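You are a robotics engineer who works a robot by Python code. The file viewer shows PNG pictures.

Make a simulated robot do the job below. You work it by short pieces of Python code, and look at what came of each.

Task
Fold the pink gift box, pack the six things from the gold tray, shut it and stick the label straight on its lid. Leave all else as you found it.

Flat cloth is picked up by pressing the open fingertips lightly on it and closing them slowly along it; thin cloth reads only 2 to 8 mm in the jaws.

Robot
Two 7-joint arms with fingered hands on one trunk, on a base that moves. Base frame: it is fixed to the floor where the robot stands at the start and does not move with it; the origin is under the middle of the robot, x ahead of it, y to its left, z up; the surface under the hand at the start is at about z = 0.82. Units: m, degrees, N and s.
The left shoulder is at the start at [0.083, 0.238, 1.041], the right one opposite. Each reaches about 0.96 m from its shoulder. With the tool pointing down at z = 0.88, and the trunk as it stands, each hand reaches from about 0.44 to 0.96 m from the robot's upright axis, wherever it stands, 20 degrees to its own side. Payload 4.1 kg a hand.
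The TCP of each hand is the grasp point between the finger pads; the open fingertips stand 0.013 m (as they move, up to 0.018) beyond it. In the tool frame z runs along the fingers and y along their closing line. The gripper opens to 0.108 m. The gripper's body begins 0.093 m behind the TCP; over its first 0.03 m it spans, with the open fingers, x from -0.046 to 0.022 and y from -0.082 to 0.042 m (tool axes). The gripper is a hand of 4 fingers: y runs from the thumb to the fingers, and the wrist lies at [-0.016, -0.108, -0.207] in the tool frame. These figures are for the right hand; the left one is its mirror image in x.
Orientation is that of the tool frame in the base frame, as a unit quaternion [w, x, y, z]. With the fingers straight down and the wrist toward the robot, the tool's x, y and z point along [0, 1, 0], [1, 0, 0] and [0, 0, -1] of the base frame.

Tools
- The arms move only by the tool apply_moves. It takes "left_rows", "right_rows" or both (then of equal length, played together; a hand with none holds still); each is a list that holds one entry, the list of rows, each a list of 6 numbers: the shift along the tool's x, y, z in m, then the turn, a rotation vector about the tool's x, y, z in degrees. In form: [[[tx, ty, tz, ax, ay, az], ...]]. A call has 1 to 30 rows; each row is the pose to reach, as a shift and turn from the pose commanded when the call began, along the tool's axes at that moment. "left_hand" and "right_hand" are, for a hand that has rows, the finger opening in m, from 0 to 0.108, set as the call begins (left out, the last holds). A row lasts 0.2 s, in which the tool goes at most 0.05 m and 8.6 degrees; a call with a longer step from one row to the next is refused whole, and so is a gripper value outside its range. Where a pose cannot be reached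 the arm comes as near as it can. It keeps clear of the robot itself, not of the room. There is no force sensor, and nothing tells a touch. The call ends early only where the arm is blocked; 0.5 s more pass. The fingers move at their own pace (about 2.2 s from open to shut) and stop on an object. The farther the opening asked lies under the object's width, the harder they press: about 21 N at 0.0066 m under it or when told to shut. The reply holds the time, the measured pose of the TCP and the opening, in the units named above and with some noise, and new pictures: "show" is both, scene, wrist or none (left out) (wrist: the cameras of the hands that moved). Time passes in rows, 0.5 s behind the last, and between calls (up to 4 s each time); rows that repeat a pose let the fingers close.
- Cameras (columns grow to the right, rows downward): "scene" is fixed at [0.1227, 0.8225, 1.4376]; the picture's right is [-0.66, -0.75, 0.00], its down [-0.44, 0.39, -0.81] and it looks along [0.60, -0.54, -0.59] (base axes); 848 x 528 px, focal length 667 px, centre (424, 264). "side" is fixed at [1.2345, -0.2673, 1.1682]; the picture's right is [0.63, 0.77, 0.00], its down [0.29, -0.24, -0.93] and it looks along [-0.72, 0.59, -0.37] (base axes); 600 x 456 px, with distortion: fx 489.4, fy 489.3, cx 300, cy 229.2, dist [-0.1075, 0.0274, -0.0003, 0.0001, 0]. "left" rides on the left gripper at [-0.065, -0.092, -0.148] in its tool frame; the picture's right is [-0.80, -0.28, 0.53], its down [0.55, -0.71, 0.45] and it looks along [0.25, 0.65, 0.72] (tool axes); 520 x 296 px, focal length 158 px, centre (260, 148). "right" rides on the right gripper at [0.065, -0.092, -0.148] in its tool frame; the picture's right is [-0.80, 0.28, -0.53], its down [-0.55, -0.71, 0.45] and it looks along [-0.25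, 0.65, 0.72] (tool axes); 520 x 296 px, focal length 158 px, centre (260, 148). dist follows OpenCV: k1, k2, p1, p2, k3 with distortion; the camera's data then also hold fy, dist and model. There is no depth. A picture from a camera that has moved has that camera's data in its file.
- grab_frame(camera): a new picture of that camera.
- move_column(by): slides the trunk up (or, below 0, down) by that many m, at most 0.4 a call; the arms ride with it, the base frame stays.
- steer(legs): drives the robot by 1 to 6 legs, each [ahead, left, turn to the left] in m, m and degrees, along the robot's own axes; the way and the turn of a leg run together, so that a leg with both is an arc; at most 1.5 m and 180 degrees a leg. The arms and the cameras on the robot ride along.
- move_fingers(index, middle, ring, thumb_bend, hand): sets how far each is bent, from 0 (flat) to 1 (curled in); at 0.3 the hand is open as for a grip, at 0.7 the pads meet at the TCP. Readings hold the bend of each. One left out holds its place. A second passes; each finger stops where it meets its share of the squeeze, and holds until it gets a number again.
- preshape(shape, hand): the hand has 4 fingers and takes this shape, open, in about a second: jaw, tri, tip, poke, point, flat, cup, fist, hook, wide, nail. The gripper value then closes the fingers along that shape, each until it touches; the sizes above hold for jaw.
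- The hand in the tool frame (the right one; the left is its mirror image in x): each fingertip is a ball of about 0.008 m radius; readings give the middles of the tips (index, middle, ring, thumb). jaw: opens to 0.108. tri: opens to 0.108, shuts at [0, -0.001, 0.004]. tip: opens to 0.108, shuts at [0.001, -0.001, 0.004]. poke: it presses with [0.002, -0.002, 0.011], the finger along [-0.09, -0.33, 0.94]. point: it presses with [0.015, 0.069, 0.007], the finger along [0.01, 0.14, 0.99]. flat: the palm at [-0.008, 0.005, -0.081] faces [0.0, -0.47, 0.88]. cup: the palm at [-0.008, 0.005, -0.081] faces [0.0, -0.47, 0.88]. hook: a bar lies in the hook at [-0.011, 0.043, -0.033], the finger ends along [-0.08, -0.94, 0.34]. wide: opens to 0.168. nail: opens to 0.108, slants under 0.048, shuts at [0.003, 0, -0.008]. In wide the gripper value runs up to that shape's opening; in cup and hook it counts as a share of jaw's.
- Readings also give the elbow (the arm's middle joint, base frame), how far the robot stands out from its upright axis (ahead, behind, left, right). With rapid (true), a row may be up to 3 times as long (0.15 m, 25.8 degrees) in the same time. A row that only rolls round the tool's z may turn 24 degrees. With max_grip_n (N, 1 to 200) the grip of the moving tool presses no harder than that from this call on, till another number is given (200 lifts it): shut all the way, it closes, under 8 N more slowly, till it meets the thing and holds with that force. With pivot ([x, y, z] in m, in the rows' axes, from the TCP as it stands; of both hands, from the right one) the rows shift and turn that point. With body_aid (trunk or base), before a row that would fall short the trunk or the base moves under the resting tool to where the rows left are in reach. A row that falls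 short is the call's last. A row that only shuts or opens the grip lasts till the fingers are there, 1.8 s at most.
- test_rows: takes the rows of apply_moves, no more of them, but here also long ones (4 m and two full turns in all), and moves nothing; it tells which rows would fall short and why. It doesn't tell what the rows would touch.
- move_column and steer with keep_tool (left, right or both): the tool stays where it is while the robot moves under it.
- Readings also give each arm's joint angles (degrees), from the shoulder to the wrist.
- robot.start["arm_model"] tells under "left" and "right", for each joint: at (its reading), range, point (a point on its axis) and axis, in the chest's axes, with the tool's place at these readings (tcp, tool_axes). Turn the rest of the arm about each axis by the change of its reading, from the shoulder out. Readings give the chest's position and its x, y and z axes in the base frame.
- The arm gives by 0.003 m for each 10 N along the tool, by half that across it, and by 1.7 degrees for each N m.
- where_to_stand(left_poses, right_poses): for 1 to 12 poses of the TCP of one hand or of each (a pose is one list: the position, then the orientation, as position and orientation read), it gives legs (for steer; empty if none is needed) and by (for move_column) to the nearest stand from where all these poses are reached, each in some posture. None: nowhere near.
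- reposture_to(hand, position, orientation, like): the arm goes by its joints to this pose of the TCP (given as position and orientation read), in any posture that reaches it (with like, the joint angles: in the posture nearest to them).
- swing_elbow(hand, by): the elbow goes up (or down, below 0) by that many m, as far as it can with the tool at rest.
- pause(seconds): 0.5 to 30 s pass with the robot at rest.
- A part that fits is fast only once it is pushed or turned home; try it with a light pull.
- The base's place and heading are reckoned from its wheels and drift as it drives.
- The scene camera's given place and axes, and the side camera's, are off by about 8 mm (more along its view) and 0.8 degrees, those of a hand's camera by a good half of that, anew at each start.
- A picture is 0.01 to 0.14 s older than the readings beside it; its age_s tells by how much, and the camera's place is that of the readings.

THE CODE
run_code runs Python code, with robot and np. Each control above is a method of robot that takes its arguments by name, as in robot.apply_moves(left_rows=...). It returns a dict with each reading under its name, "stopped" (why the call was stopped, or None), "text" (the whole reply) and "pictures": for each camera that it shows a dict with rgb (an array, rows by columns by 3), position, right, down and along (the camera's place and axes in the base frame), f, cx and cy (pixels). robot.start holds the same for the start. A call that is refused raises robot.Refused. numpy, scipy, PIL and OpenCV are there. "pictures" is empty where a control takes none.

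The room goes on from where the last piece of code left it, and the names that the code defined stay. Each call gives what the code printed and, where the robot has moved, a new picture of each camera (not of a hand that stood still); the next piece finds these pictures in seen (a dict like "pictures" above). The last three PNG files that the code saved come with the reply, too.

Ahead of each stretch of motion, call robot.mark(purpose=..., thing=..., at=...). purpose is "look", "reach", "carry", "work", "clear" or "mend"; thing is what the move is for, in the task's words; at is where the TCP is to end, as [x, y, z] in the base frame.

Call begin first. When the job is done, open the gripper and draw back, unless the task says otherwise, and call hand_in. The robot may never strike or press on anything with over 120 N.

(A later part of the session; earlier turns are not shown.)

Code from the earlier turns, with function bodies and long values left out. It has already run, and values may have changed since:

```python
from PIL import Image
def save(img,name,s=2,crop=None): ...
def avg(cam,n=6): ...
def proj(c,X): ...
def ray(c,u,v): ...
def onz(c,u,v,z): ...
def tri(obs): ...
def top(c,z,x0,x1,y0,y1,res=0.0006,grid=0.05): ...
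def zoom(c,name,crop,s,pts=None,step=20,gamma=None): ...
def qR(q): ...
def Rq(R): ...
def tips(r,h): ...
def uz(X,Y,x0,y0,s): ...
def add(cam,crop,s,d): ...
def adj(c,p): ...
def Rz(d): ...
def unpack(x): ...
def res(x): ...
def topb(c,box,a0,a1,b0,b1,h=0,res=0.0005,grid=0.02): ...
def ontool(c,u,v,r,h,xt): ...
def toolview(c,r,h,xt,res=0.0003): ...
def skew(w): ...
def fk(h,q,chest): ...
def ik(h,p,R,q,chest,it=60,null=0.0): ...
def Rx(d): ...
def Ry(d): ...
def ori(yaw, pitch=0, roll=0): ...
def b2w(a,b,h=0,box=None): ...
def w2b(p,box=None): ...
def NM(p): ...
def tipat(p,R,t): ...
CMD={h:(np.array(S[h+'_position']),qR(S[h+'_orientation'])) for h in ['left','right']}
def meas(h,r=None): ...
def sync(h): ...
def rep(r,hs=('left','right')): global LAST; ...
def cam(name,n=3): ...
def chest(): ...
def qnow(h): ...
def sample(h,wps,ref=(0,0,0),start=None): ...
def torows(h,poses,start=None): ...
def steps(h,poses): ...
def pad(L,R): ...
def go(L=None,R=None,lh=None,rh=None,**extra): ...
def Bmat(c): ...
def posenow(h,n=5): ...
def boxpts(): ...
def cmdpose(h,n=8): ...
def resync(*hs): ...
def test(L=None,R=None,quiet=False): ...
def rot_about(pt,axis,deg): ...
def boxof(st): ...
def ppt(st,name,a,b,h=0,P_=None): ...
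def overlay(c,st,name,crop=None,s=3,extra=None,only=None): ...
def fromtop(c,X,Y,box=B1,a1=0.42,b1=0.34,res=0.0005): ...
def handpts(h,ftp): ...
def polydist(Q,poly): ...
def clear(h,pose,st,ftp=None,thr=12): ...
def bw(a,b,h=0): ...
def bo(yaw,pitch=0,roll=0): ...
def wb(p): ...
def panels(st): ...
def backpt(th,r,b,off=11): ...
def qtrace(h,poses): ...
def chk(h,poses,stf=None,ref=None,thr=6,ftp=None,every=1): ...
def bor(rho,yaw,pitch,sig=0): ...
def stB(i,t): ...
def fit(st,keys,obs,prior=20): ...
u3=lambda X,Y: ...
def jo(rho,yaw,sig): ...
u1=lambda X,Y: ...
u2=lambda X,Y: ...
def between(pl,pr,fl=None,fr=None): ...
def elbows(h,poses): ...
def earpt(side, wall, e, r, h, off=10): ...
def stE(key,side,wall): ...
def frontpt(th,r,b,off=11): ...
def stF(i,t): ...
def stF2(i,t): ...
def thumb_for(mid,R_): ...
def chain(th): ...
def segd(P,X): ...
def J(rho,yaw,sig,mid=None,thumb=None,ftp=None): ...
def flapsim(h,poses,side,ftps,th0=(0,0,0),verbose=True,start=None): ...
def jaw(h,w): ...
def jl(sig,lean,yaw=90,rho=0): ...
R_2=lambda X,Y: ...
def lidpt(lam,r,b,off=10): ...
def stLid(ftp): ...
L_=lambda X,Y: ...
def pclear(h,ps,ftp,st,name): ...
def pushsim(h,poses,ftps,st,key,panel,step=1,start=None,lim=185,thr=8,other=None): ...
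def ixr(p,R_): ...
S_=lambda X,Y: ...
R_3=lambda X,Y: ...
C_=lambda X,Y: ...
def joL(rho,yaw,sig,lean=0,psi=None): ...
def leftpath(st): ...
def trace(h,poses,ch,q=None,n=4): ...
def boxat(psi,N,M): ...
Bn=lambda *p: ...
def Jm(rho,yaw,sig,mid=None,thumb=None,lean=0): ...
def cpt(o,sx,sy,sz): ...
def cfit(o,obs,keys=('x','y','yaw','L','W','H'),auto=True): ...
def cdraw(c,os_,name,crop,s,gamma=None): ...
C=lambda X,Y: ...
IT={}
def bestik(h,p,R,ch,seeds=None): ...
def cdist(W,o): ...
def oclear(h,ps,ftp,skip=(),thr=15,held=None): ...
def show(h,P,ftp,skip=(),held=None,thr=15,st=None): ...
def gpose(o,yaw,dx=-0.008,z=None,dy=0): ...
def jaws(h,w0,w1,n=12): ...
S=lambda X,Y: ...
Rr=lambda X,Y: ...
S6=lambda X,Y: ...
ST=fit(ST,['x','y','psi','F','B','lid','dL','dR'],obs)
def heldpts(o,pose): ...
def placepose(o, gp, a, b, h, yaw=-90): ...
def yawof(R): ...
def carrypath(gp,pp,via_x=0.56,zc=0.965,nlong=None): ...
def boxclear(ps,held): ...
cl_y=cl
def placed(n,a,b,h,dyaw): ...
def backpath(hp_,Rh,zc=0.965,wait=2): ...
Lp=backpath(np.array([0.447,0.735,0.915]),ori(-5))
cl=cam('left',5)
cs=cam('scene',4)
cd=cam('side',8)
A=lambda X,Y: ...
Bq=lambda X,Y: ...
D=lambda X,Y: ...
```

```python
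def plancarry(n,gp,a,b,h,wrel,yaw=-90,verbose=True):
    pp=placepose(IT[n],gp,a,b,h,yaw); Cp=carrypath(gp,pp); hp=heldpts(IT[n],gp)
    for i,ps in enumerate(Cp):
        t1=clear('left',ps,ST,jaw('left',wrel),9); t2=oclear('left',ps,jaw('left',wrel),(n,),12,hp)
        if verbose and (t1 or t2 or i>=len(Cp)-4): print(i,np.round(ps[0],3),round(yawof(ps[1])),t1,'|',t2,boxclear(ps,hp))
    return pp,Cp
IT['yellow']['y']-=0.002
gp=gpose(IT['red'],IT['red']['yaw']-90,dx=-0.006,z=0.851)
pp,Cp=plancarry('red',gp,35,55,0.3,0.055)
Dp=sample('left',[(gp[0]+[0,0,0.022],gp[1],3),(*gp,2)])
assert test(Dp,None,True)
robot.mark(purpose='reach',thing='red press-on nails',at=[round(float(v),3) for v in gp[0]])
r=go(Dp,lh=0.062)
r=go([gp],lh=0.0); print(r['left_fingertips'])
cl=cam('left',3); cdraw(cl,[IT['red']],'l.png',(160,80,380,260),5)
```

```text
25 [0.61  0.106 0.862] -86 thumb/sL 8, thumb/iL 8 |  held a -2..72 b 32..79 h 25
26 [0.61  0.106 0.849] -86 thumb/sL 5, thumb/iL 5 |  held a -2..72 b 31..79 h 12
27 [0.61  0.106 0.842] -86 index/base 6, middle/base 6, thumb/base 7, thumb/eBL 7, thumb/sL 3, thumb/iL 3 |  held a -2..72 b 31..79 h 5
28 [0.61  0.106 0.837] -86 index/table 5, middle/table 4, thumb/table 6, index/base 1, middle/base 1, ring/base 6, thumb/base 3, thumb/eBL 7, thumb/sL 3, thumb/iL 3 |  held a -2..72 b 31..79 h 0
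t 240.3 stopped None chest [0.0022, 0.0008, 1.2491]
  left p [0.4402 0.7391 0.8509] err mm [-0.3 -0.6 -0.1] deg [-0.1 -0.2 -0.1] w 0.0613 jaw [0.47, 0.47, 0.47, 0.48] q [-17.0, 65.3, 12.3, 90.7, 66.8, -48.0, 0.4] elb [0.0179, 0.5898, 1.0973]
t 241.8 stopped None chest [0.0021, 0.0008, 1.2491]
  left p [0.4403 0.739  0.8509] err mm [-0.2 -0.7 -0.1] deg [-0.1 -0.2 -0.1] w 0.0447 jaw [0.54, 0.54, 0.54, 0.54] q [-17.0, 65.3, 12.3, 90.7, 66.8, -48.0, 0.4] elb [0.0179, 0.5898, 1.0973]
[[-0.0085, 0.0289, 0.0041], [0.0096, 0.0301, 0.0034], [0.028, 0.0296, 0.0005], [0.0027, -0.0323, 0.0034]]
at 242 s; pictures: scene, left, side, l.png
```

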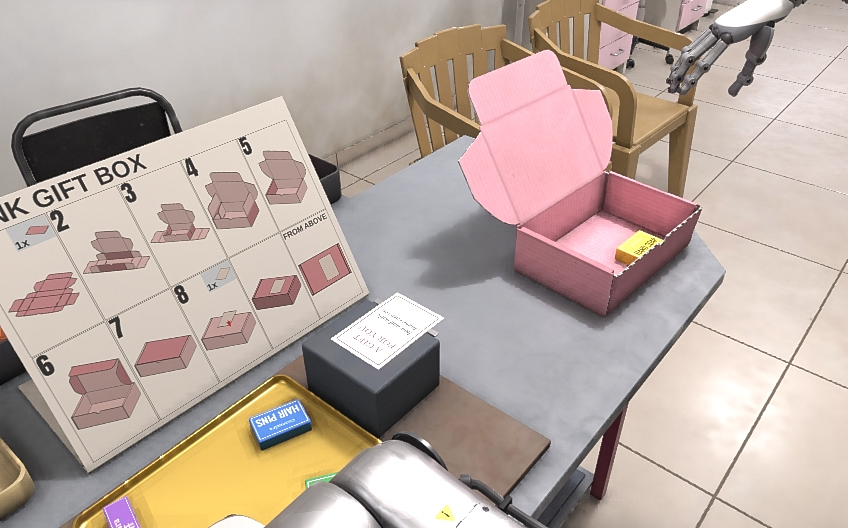

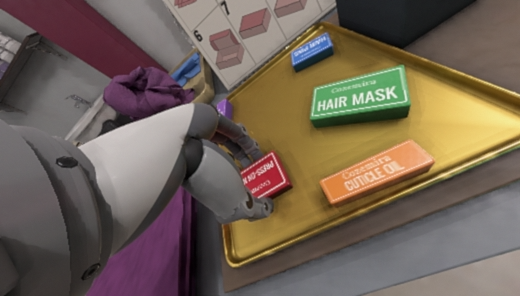

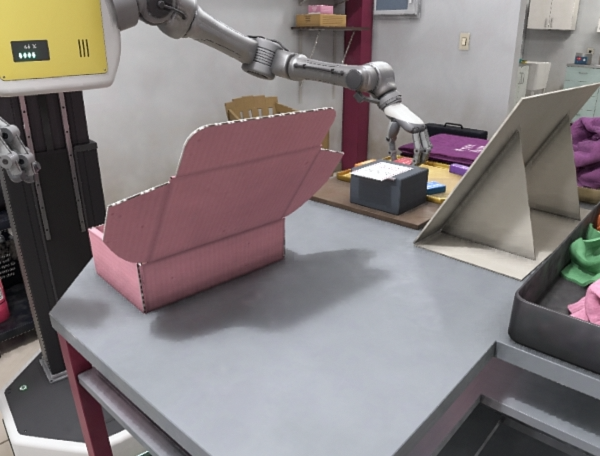

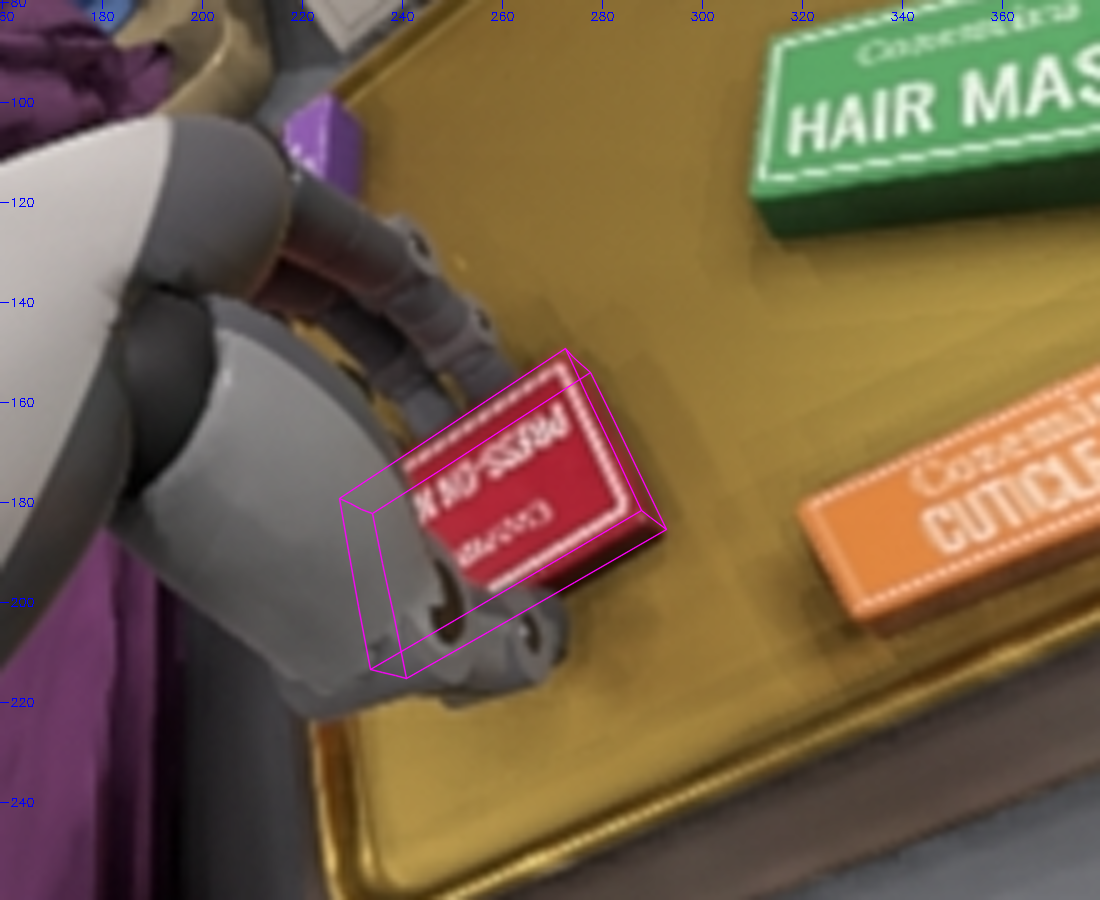

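```python
cl_r2=cl
pp,Cp=plancarry('red',gp,35,50,0.3,0.056)
assert test(Cp,None,True)
robot.mark(purpose='carry',thing='red press-on nails',at=[round(float(v),3) for v in pp[0]])
r=go(Cp); placed('red',35,50,0,pp[2])
cl=cam('left',3); cs=cam('scene',4); cr=cam('right',3)
cdraw(cl,[IT['red'],IT['yellow']],'l.png',(160,80,380,260),5); cdraw(cs,[IT[k] for k in('green','blue','purple')],'s.png',(80,380,420,528),4); cdraw(cr,[IT['yellow'],IT['red']],'r.png',(140,0,340,160),5)
```

```text
25 [0.611 0.101 0.862] -86  |  held a -2..72 b 27..74 h 25
26 [0.611 0.101 0.849] -86  |  held a -2..72 b 26..74 h 12
27 [0.611 0.101 0.842] -86 index/base 6, middle/base 6, thumb/base 7, thumb/sL 8, thumb/iL 8 |  held a -2..72 b 26..74 h 5
28 [0.611 0.101 0.837] -86 index/table 5, middle/table 4, thumb/table 6, index/base 1, middle/base 1, ring/base 6, thumb/base 3, thumb/sL 8, thumb/iL 8 |  held a -2..72 b 26..74 h 0
t 248.8 stopped None chest [0.0066, -0.0015, 1.2486]
  left p [0.6113 0.0998 0.8375] err mm [ 0.6 -0.8  0.3] deg [ 0.  -0.2 -0. ] w 0.0439 jaw [0.54, 0.54, 0.54, 0.55] q [40.5, 36.5, -43.4, 97.6, 76.0, -69.3, -37.0] elb [0.3409, 0.4182, 1.0328]
at 249 s; pictures: scene, left, side, l.png, s.png, r.png
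```

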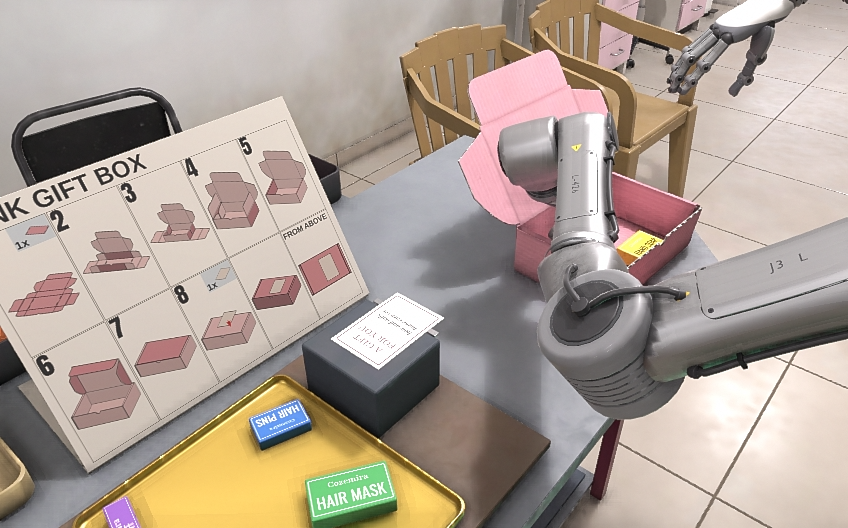

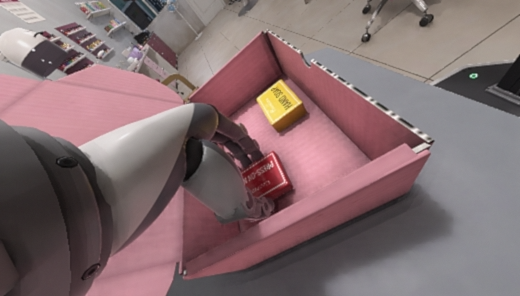

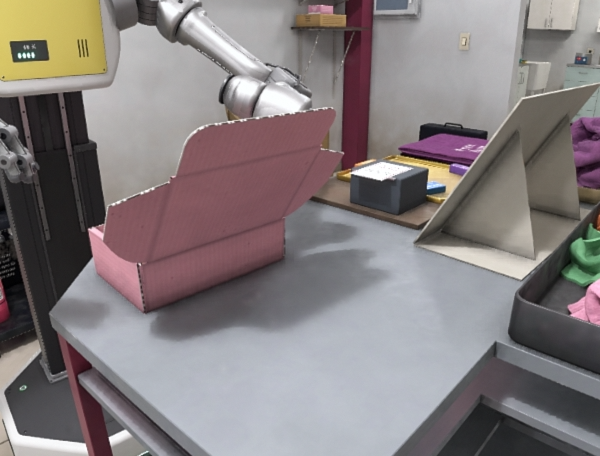

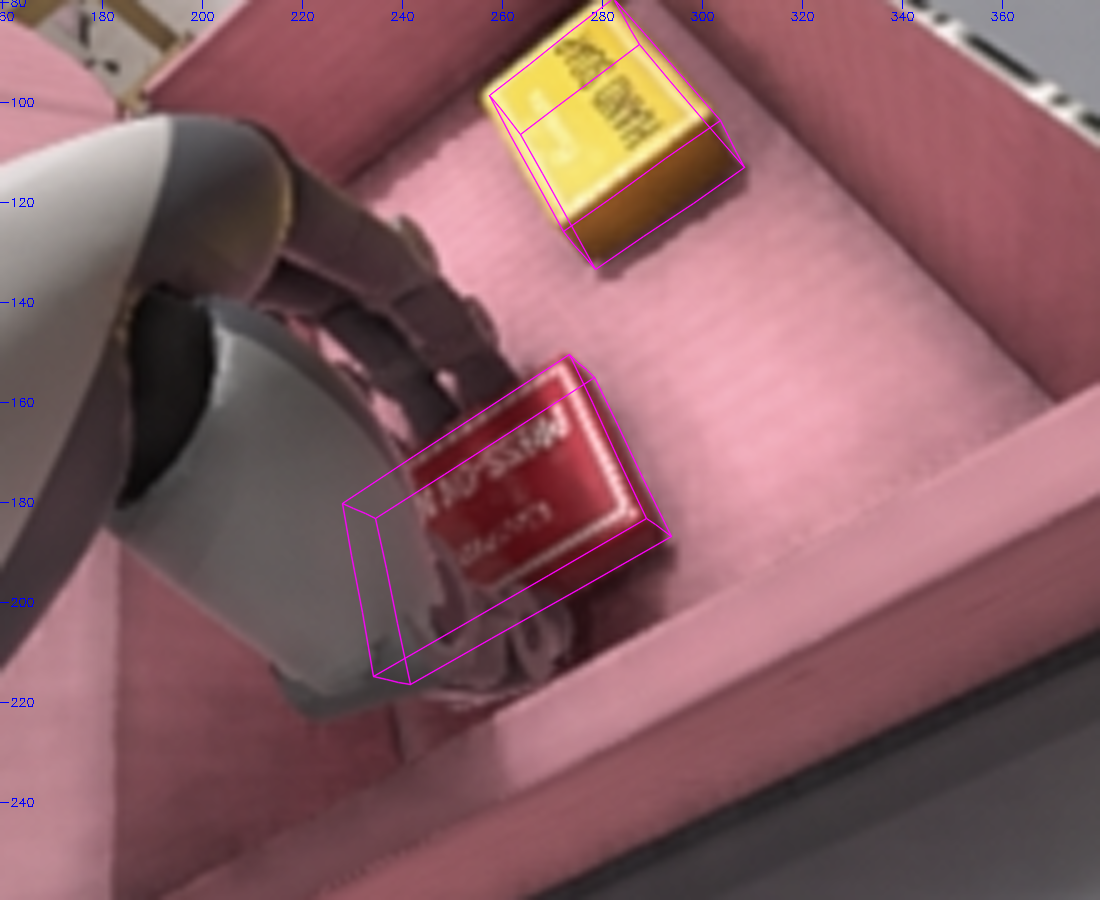

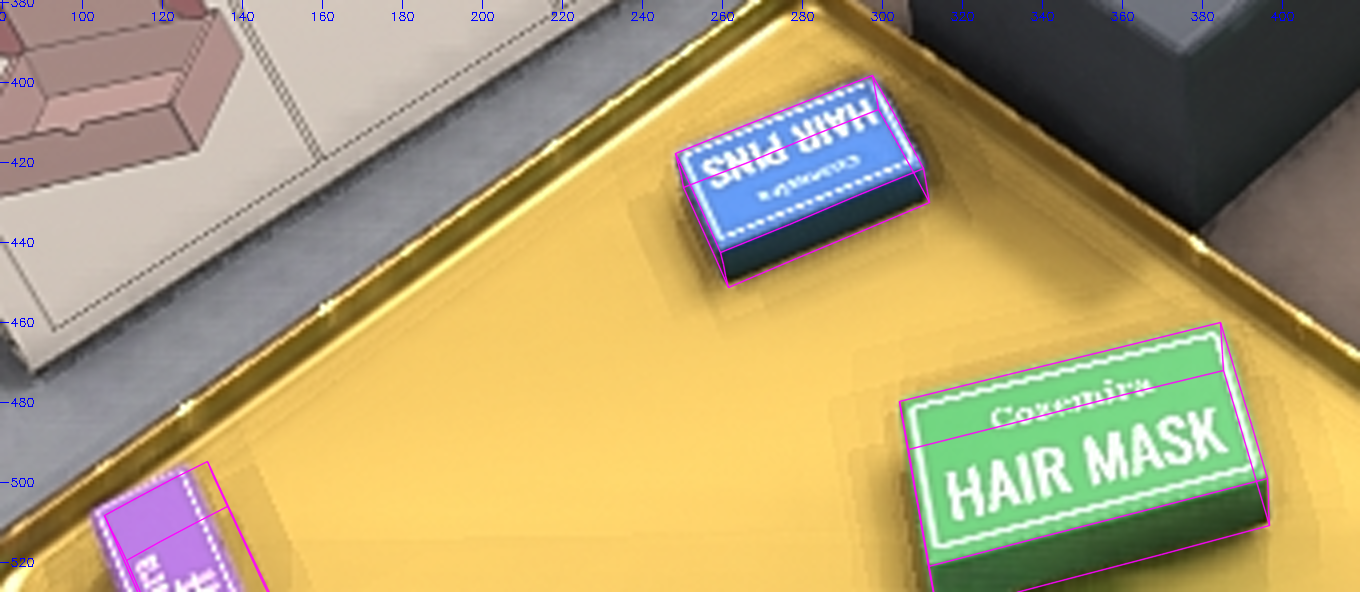

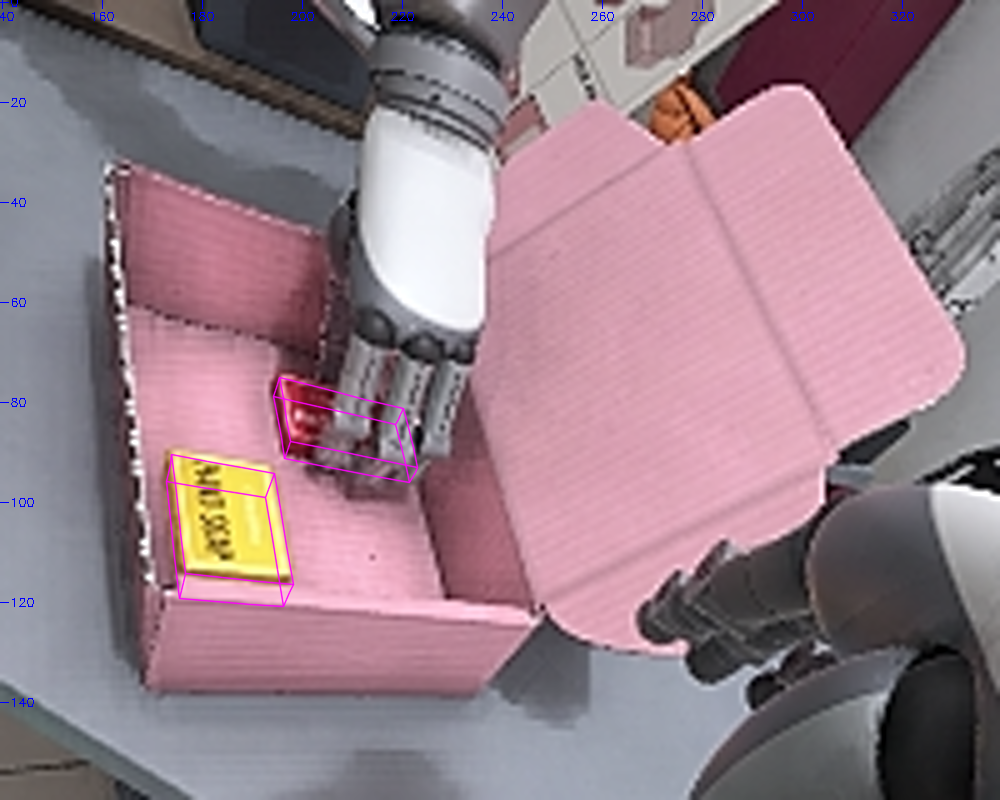

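```python
def reachpath(gp,wait=2):
    P=backpath(gp[0]+[0,0,0.06],gp[1],wait=wait)
    return P+sample('left',[(gp[0]+[0,0,0.016],gp[1],2),(*gp,2)],start=P[-1])
def brief(P,w,skip=(),thr=14):
    for i,ps in enumerate(P):
        t1=clear('left',ps,ST,jaw('left',w),7); t2=oclear('left',ps,jaw('left',w),skip,thr)
        if t1 or t2: print(i,np.round(ps[0],3),round(yawof(ps[1])),t1,'|',t2)
gp=gpose(IT['green'],IT['green']['yaw']-90,dx=-0.005,z=0.853)
Lp=reachpath(gp); brief(Lp,0.06,('red','green')); print(test(Lp))
pp,Cp=plancarry('green',gp,31.5,-42,0.3,0.058)
```

```text
0 [0.611 0.101 0.838] -86 index/table 6, middle/table 5, index/base 2, middle/base 2, ring/base 7, thumb/base 4, thumb/sL 7, thumb/iL 7 | 
1 [0.611 0.101 0.84 ] -86 index/base 4, middle/base 4, thumb/base 6, thumb/sL 7, thumb/iL 7 | 
left 25 [0.045 3.836]
every row is in reach
True
24 [0.614 0.01  0.868] -86  | held/yellow 11 held a -10..74 b -65..-17 h 29
25 [0.614 0.009 0.851] -86 middle/sR 5, middle/iR 5 | held/yellow 5 held a -10..73 b -66..-18 h 12
26 [0.614 0.009 0.843] -86 index/base 7, middle/base 7, thumb/base 9, middle/sR 8, middle/iR 5 | held/yellow 5 held a -10..73 b -66..-18 h 4
27 [0.614 0.009 0.839] -86 index/table 7, middle/table 7, thumb/table 8, index/base 3, middle/base 3, ring/base 8, thumb/base 5, middle/iR 5 | held/yellow 5 held a -10..73 b -66..-18 h 0
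at 249 s; pictures: scene, side
```

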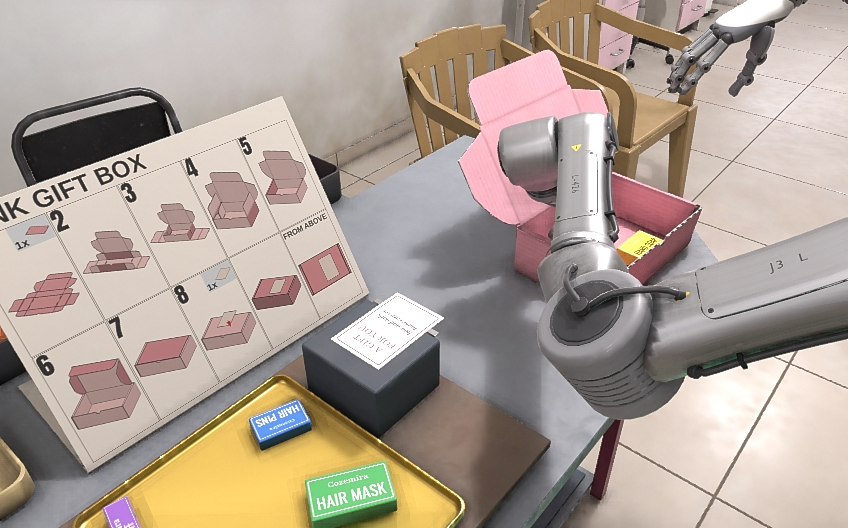

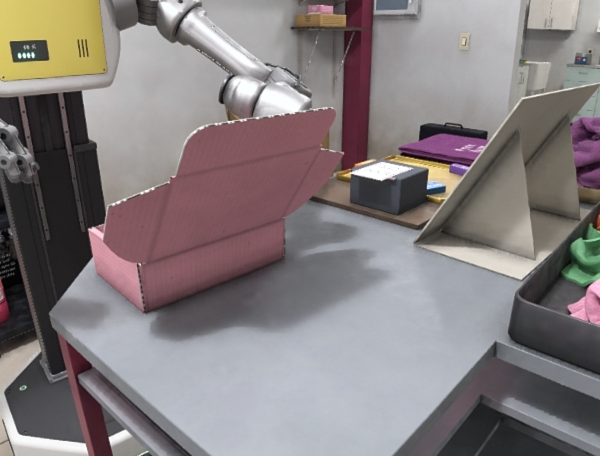

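```python
robot.mark(purpose='reach',thing='green hair mask',at=[round(float(v),3) for v in gp[0]])
r=go(Lp,lh=0.06)
r=go([gp],lh=0.0); print(r['left_fingertips'])
cl=cam('left',3); cs=cam('scene',4); cdraw(cl,[IT['green'],IT['blue'],IT['purple']],'l.png',(160,60,380,260),5); cdraw(cs,[IT['yellow'],IT['red']],'s.png',(500,160,710,325),5)
```

```text
t 255.9 stopped None chest [0.0039, 0.0008, 1.2476]
  left p [0.484  0.604  0.8535] err mm [ 0.9 -1.9  0.5] deg [-0.1  0.1  0.2] w 0.0591 jaw [0.48, 0.48, 0.48, 0.49] q [-10.5, 70.3, 2.0, 99.5, 84.8, -50.7, -25.6] elb [0.0558, 0.6023, 1.1174]
t 257.0 stopped None chest [0.0039, 0.0009, 1.2476]
  left p [0.484  0.6041 0.8534] err mm [ 0.9 -1.8  0.4] deg [-0.1  0.1  0.2] w 0.0462 jaw [0.53, 0.53, 0.53, 0.53] q [-10.5, 70.3, 2.0, 99.5, 84.8, -50.7, -25.6] elb [0.0558, 0.6023, 1.1174]
[[-0.0103, 0.0302, 0.0046], [0.0088, 0.0317, 0.0036], [0.027, 0.0297, 0.0004], [0.0027, -0.0305, 0.0032]]
at 257 s; pictures: scene, left, side, l.png, s.png
```

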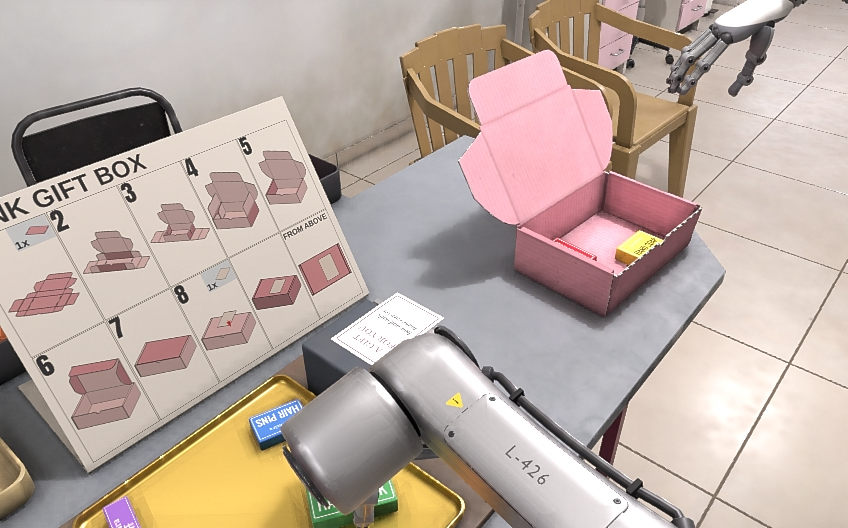

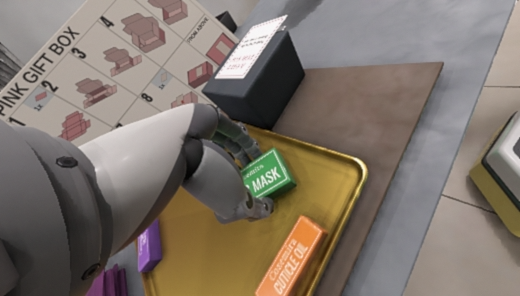

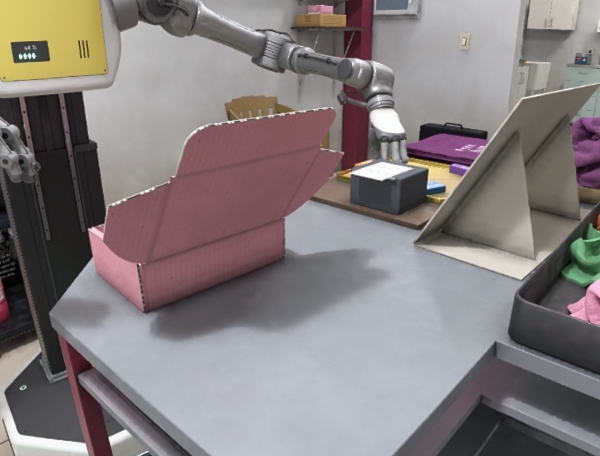

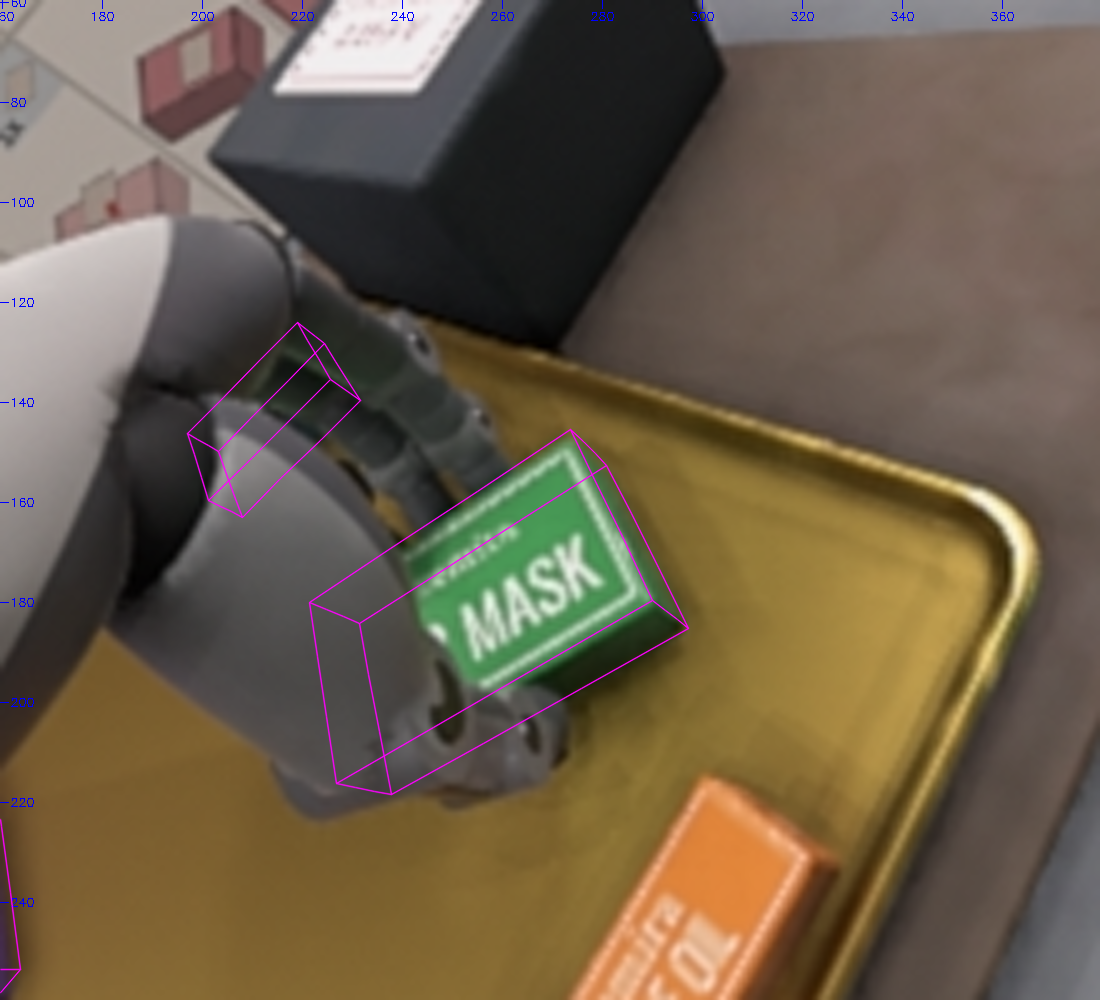

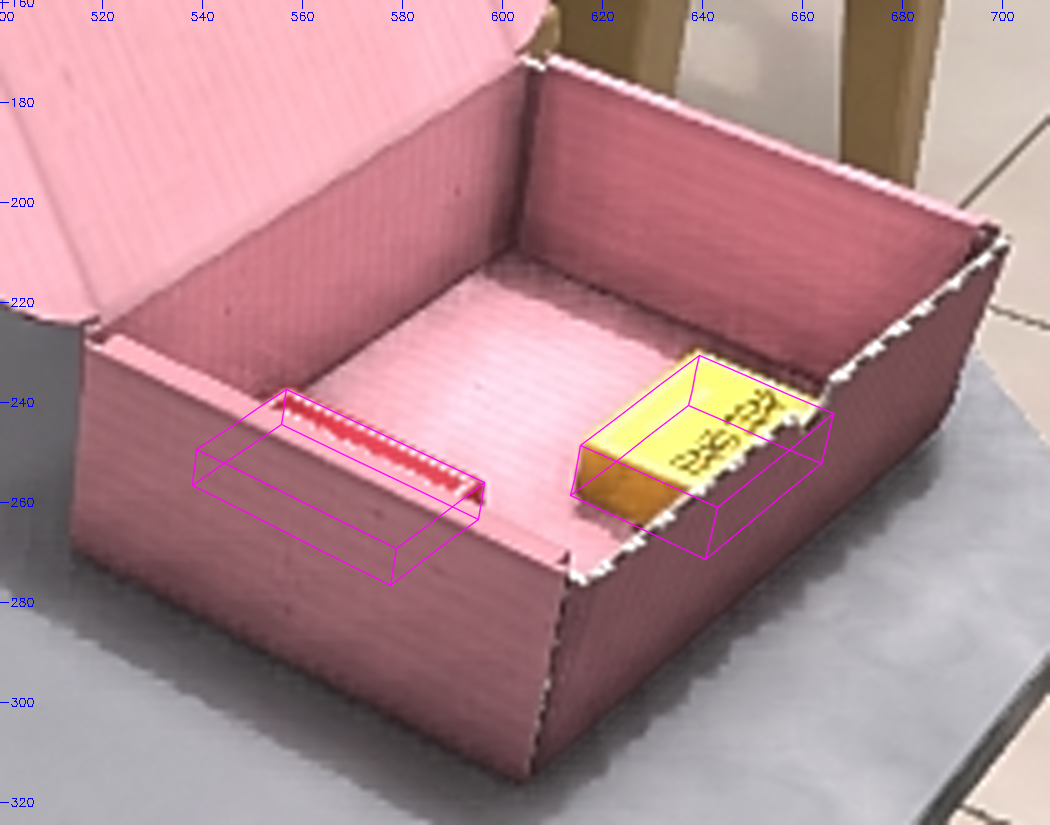

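```python
cl_g=cl
def carry(n,name,gp,a,b,h,wrel,yaw=-90):
    gm=(meas('left')[0],gp[1]); pp=placepose(IT[n],gm,a,b,h+0.3,yaw); Cp=carrypath(gp,pp)
    assert test(Cp,None,True)
    robot.mark(purpose='carry',thing=name,at=[round(float(v),3) for v in pp[0]])
    r=go(Cp); placed(n,a,b,h,pp[2]); return r
r=carry('green','green hair mask',gp,31,-40,0,0.056)
cl=cam('left',3); cr=cam('right',3)
cdraw(cl,[IT[k] for k in('red','yellow','green')],'l.png',(160,60,380,296),4); cdraw(cr,[IT[k] for k in('red','yellow','green')],'r.png',(140,0,340,160),5)
gp=gpose(IT['blue'],IT['blue']['yaw']-90,dx=-0.007,z=0.851)
Lp=reachpath(gp); brief(Lp,0.056,('blue','green'),18); print(test(Lp))
pp,Cp=plancarry('blue',gp,-34,52,0.3,0.048)
```

```text
t 263.9 stopped None chest [0.0054, -0.0007, 1.2476]
  left p [0.6123 0.0073 0.8399] err mm [-0.  -1.7  0.3] deg [ 0.1  0.  -0. ] w 0.0441 jaw [0.54, 0.53, 0.54, 0.54] q [45.8, 28.1, -49.3, 94.4, 70.5, -67.1, -29.1] elb [0.3749, 0.3569, 1.03]
0 [0.612 0.009 0.84 ] -86 index/base 5, middle/base 4, thumb/base 6, middle/iR 6 | 
1 [0.612 0.009 0.843] -86 index/base 7, middle/base 7, middle/iR 6 | 
left 27 [0.046 4.133]
every row is in reach
True
22 [0.541 0.099 0.862] -86  | held/red 12 held a -63..-5 b 33..72 h 25
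23 [0.541 0.098 0.849] -86 thumb/sL 9, thumb/iL 9 | held/red 3 held a -63..-5 b 32..72 h 12
24 [0.541 0.098 0.842] -86 index/base 6, middle/base 6, thumb/base 7, thumb/sL 7, thumb/iL 7 | middle/yellow 11, held/red 3 held a -63..-5 b 32..72 h 5
25 [0.541 0.098 0.837] -86 index/table 5, middle/table 4, thumb/table 6, index/base 1, middle/base 1, ring/base 6, thumb/base 3, thumb/sL 7, thumb/iL 7 | middle/yellow 9, held/red 3 held a -63..-5 b 32..72 h 0
at 264 s; pictures: scene, left, side, l.png, r.png
```

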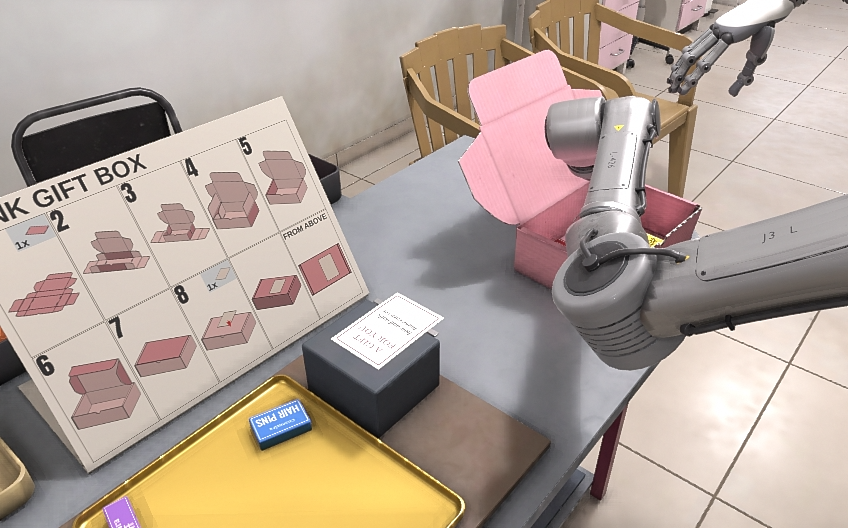

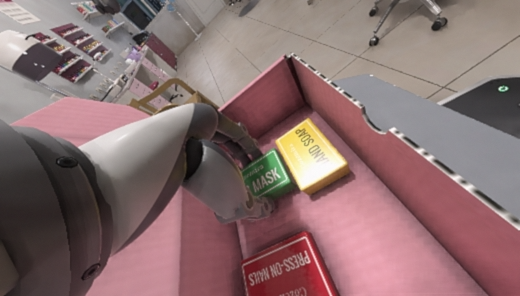

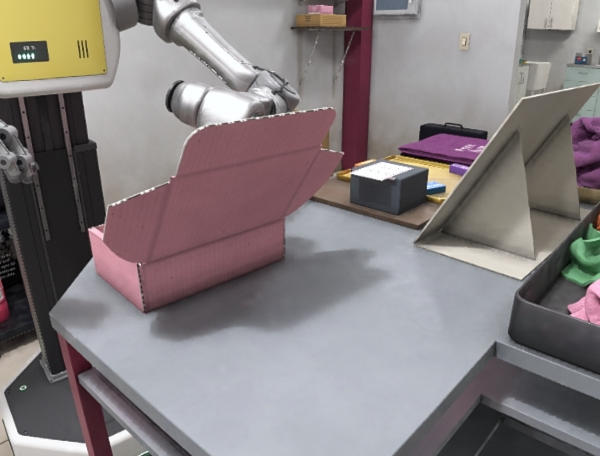

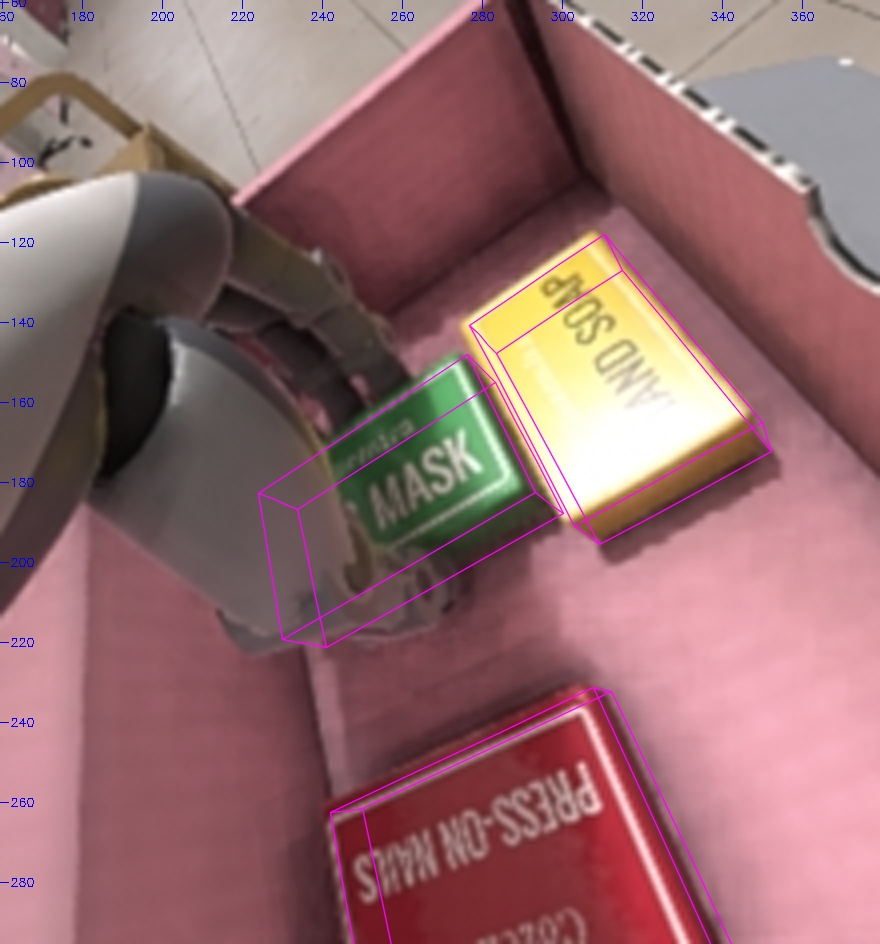

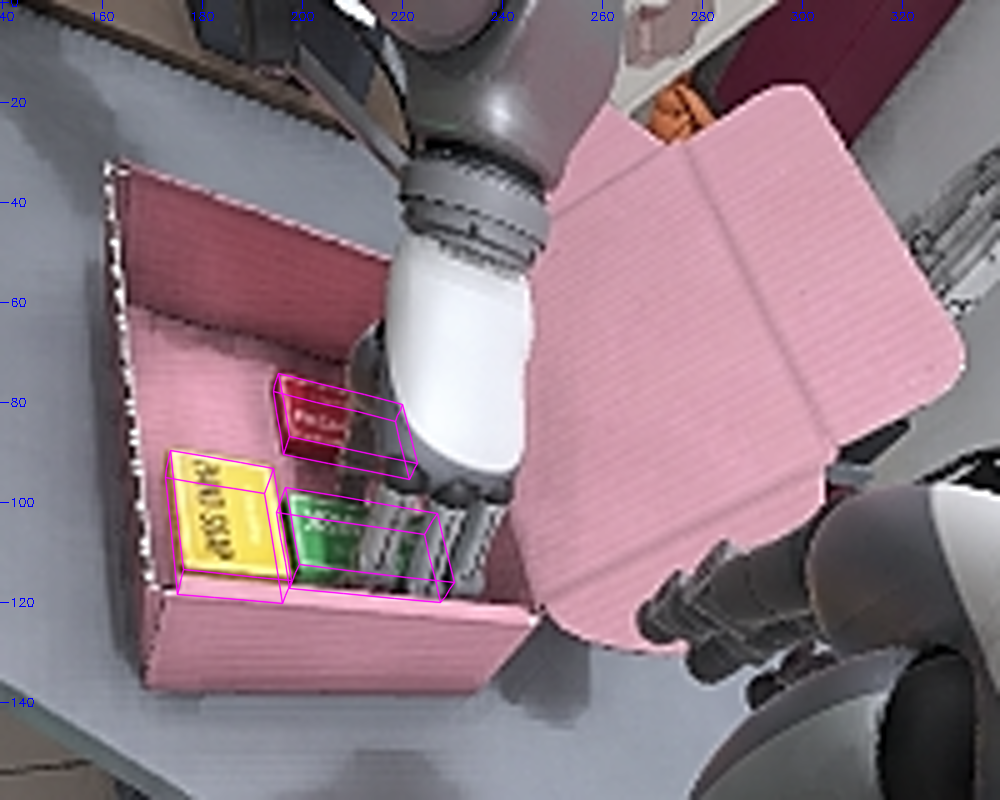

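```python
robot.mark(purpose='reach',thing='blue hair pins',at=[round(float(v),3) for v in gp[0]])
r=go(Lp,lh=0.056)
r=go([gp],lh=0.0); print(r['left_fingertips'])
cl=cam('left',3); cs=cam('scene',4); cdraw(cl,[IT['blue'],IT['purple']],'l.png',(160,80,380,296),5); cdraw(cs,[IT[k] for k in('red','yellow','green')],'s.png',(500,160,710,325),5)
```

```text
t 271.2 stopped None chest [0.0043, 0.0011, 1.2469]
  left p [0.6123 0.6069 0.8511] err mm [-0.7 -0.   0.1] deg [-0.2  0.1  0. ] w 0.0549 jaw [0.49, 0.49, 0.49, 0.49] q [14.4, 64.7, -14.5, 83.4, 72.0, -51.0, -9.7] elb [0.1709, 0.5777, 1.0926]
t 272.5 stopped None chest [0.0042, 0.0011, 1.2469]
  left p [0.6124 0.6065 0.8516] err mm [-0.6 -0.4  0.6] deg [-0.2  0.1  0. ] w 0.0342 jaw [0.58, 0.58, 0.59, 0.55] q [14.3, 64.7, -14.5, 83.6, 71.9, -51.0, -9.6] elb [0.1698, 0.578, 1.089]
[[-0.0098, 0.0241, 0.0049], [0.0094, 0.0229, 0.0039], [0.0266, 0.0226, 0.0008], [0.0026, -0.0287, 0.0026]]
at 272 s; pictures: scene, left, side, l.png, s.png
```

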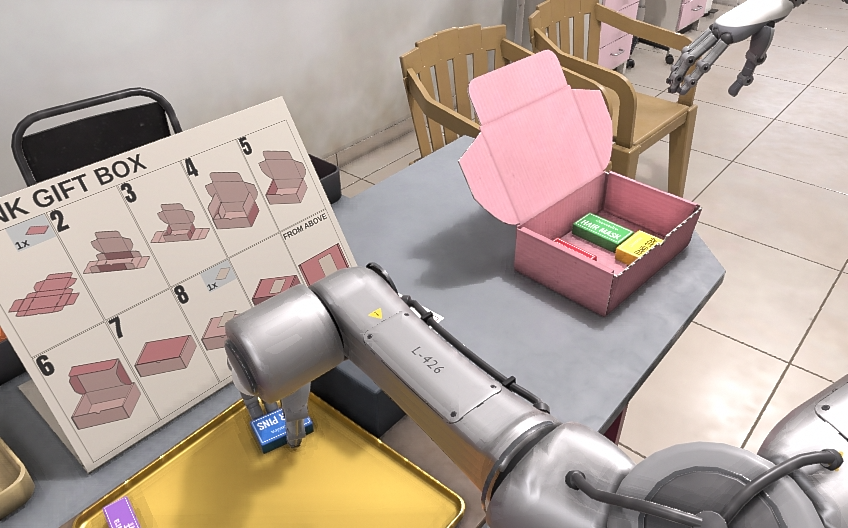

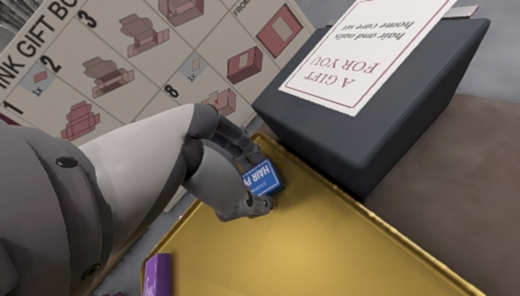

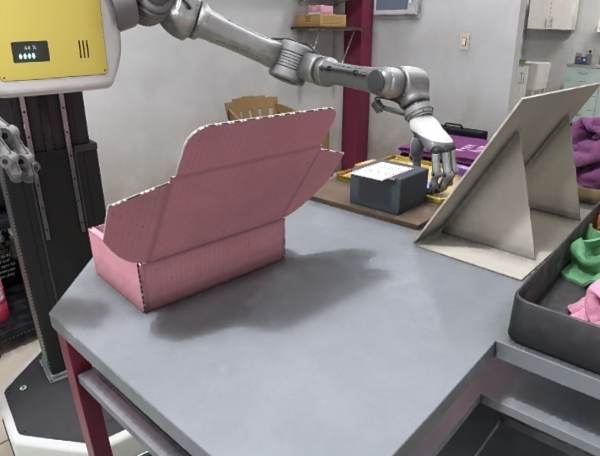

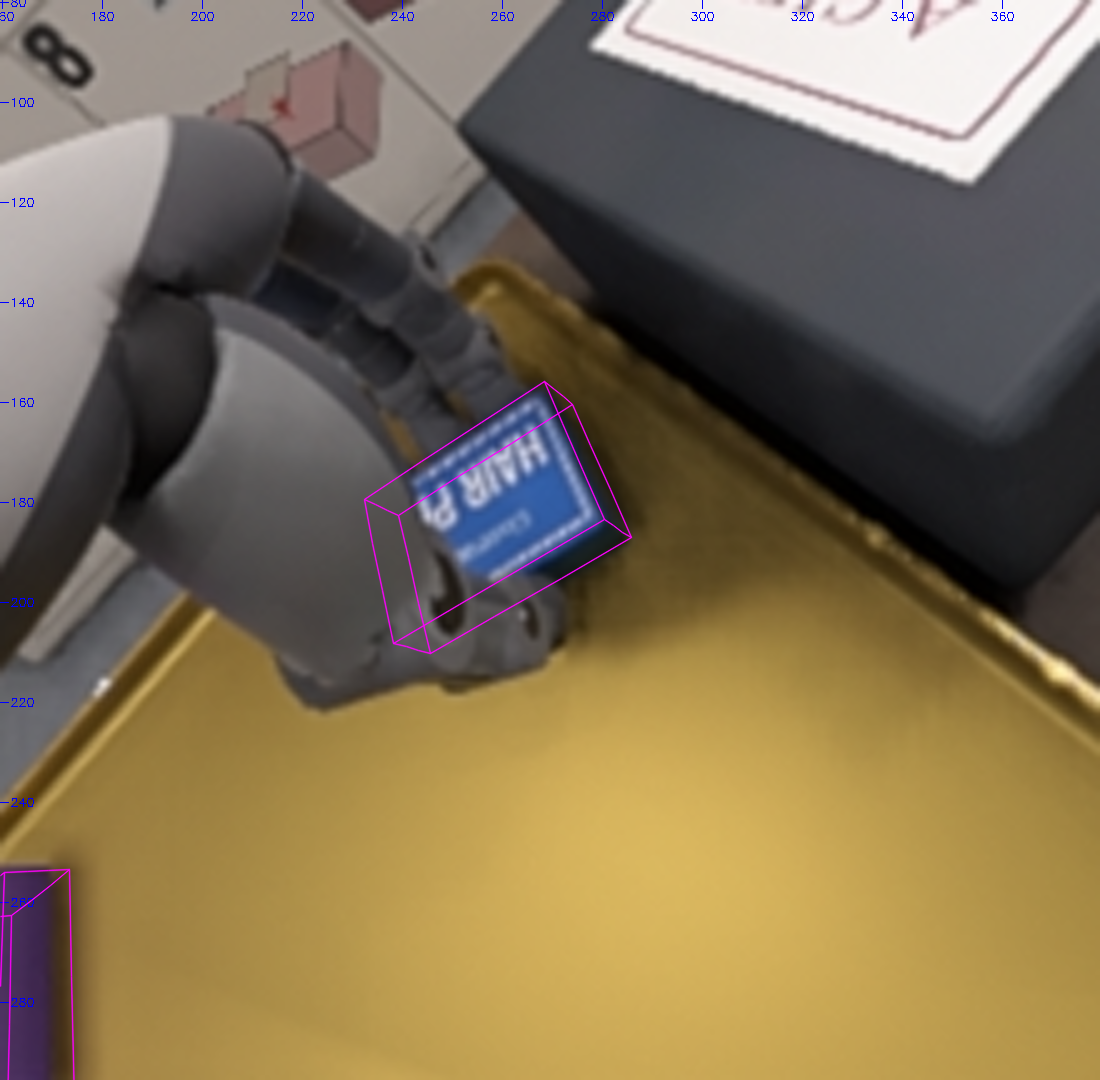

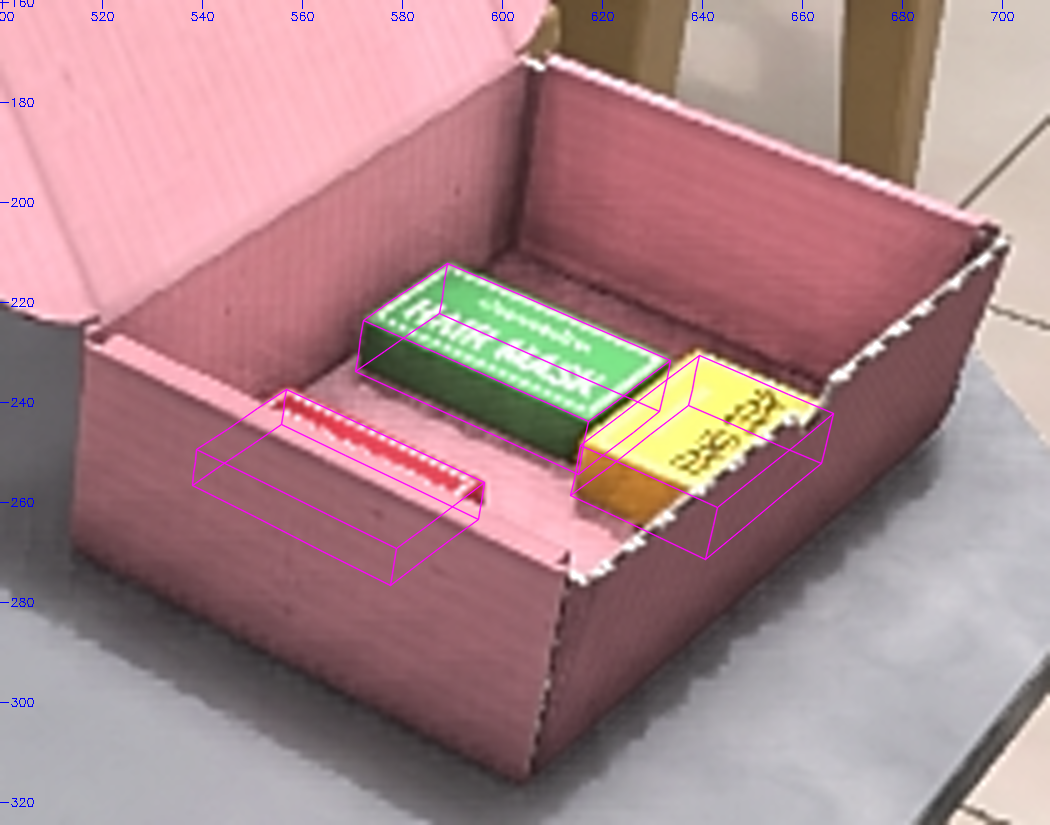

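```python
cl_b=cam('left',8)
IT['blue']['x']-=0.002
r=carry('blue','blue hair pins',gp,-35,51,0,0.048)
cs=cam('scene',6); cl=cam('left',3)
cdraw(cl,[IT[k] for k in('red','yellow','green','blue')],'l.png',(160,60,380,296),4)
im1=zoom(cl_y,None,(175,185,240,275),9,step=10); im2=zoom(cl_g,None,(125,205,175,295),9,step=10); im3=zoom(cs,None,(95,485,155,528),9,step=10)
H_=810; Image.fromarray(np.hstack([np.pad(i,((0,H_-i.shape[0]),(0,0),(0,0))) for i in (im1,im2,im3)])).save('a.png'); print(im1.shape,im2.shape,im3.shape)
```

```text
t 278.9 stopped None chest [0.0053, -0.0012, 1.2465]
  left p [0.5382 0.0943 0.838 ] err mm [-1.5 -1.3  0.2] deg [0.1 0.2 0.1] w 0.0332 jaw [0.58, 0.59, 0.59, 0.56] q [34.5, 40.7, -45.5, 112.6, 70.5, -68.0, -27.3] elb [0.3049, 0.4467, 1.0172]
(810, 585, 3) (810, 450, 3) (387, 540, 3)
at 279 s; pictures: scene, left, side, l.png, a.png
```

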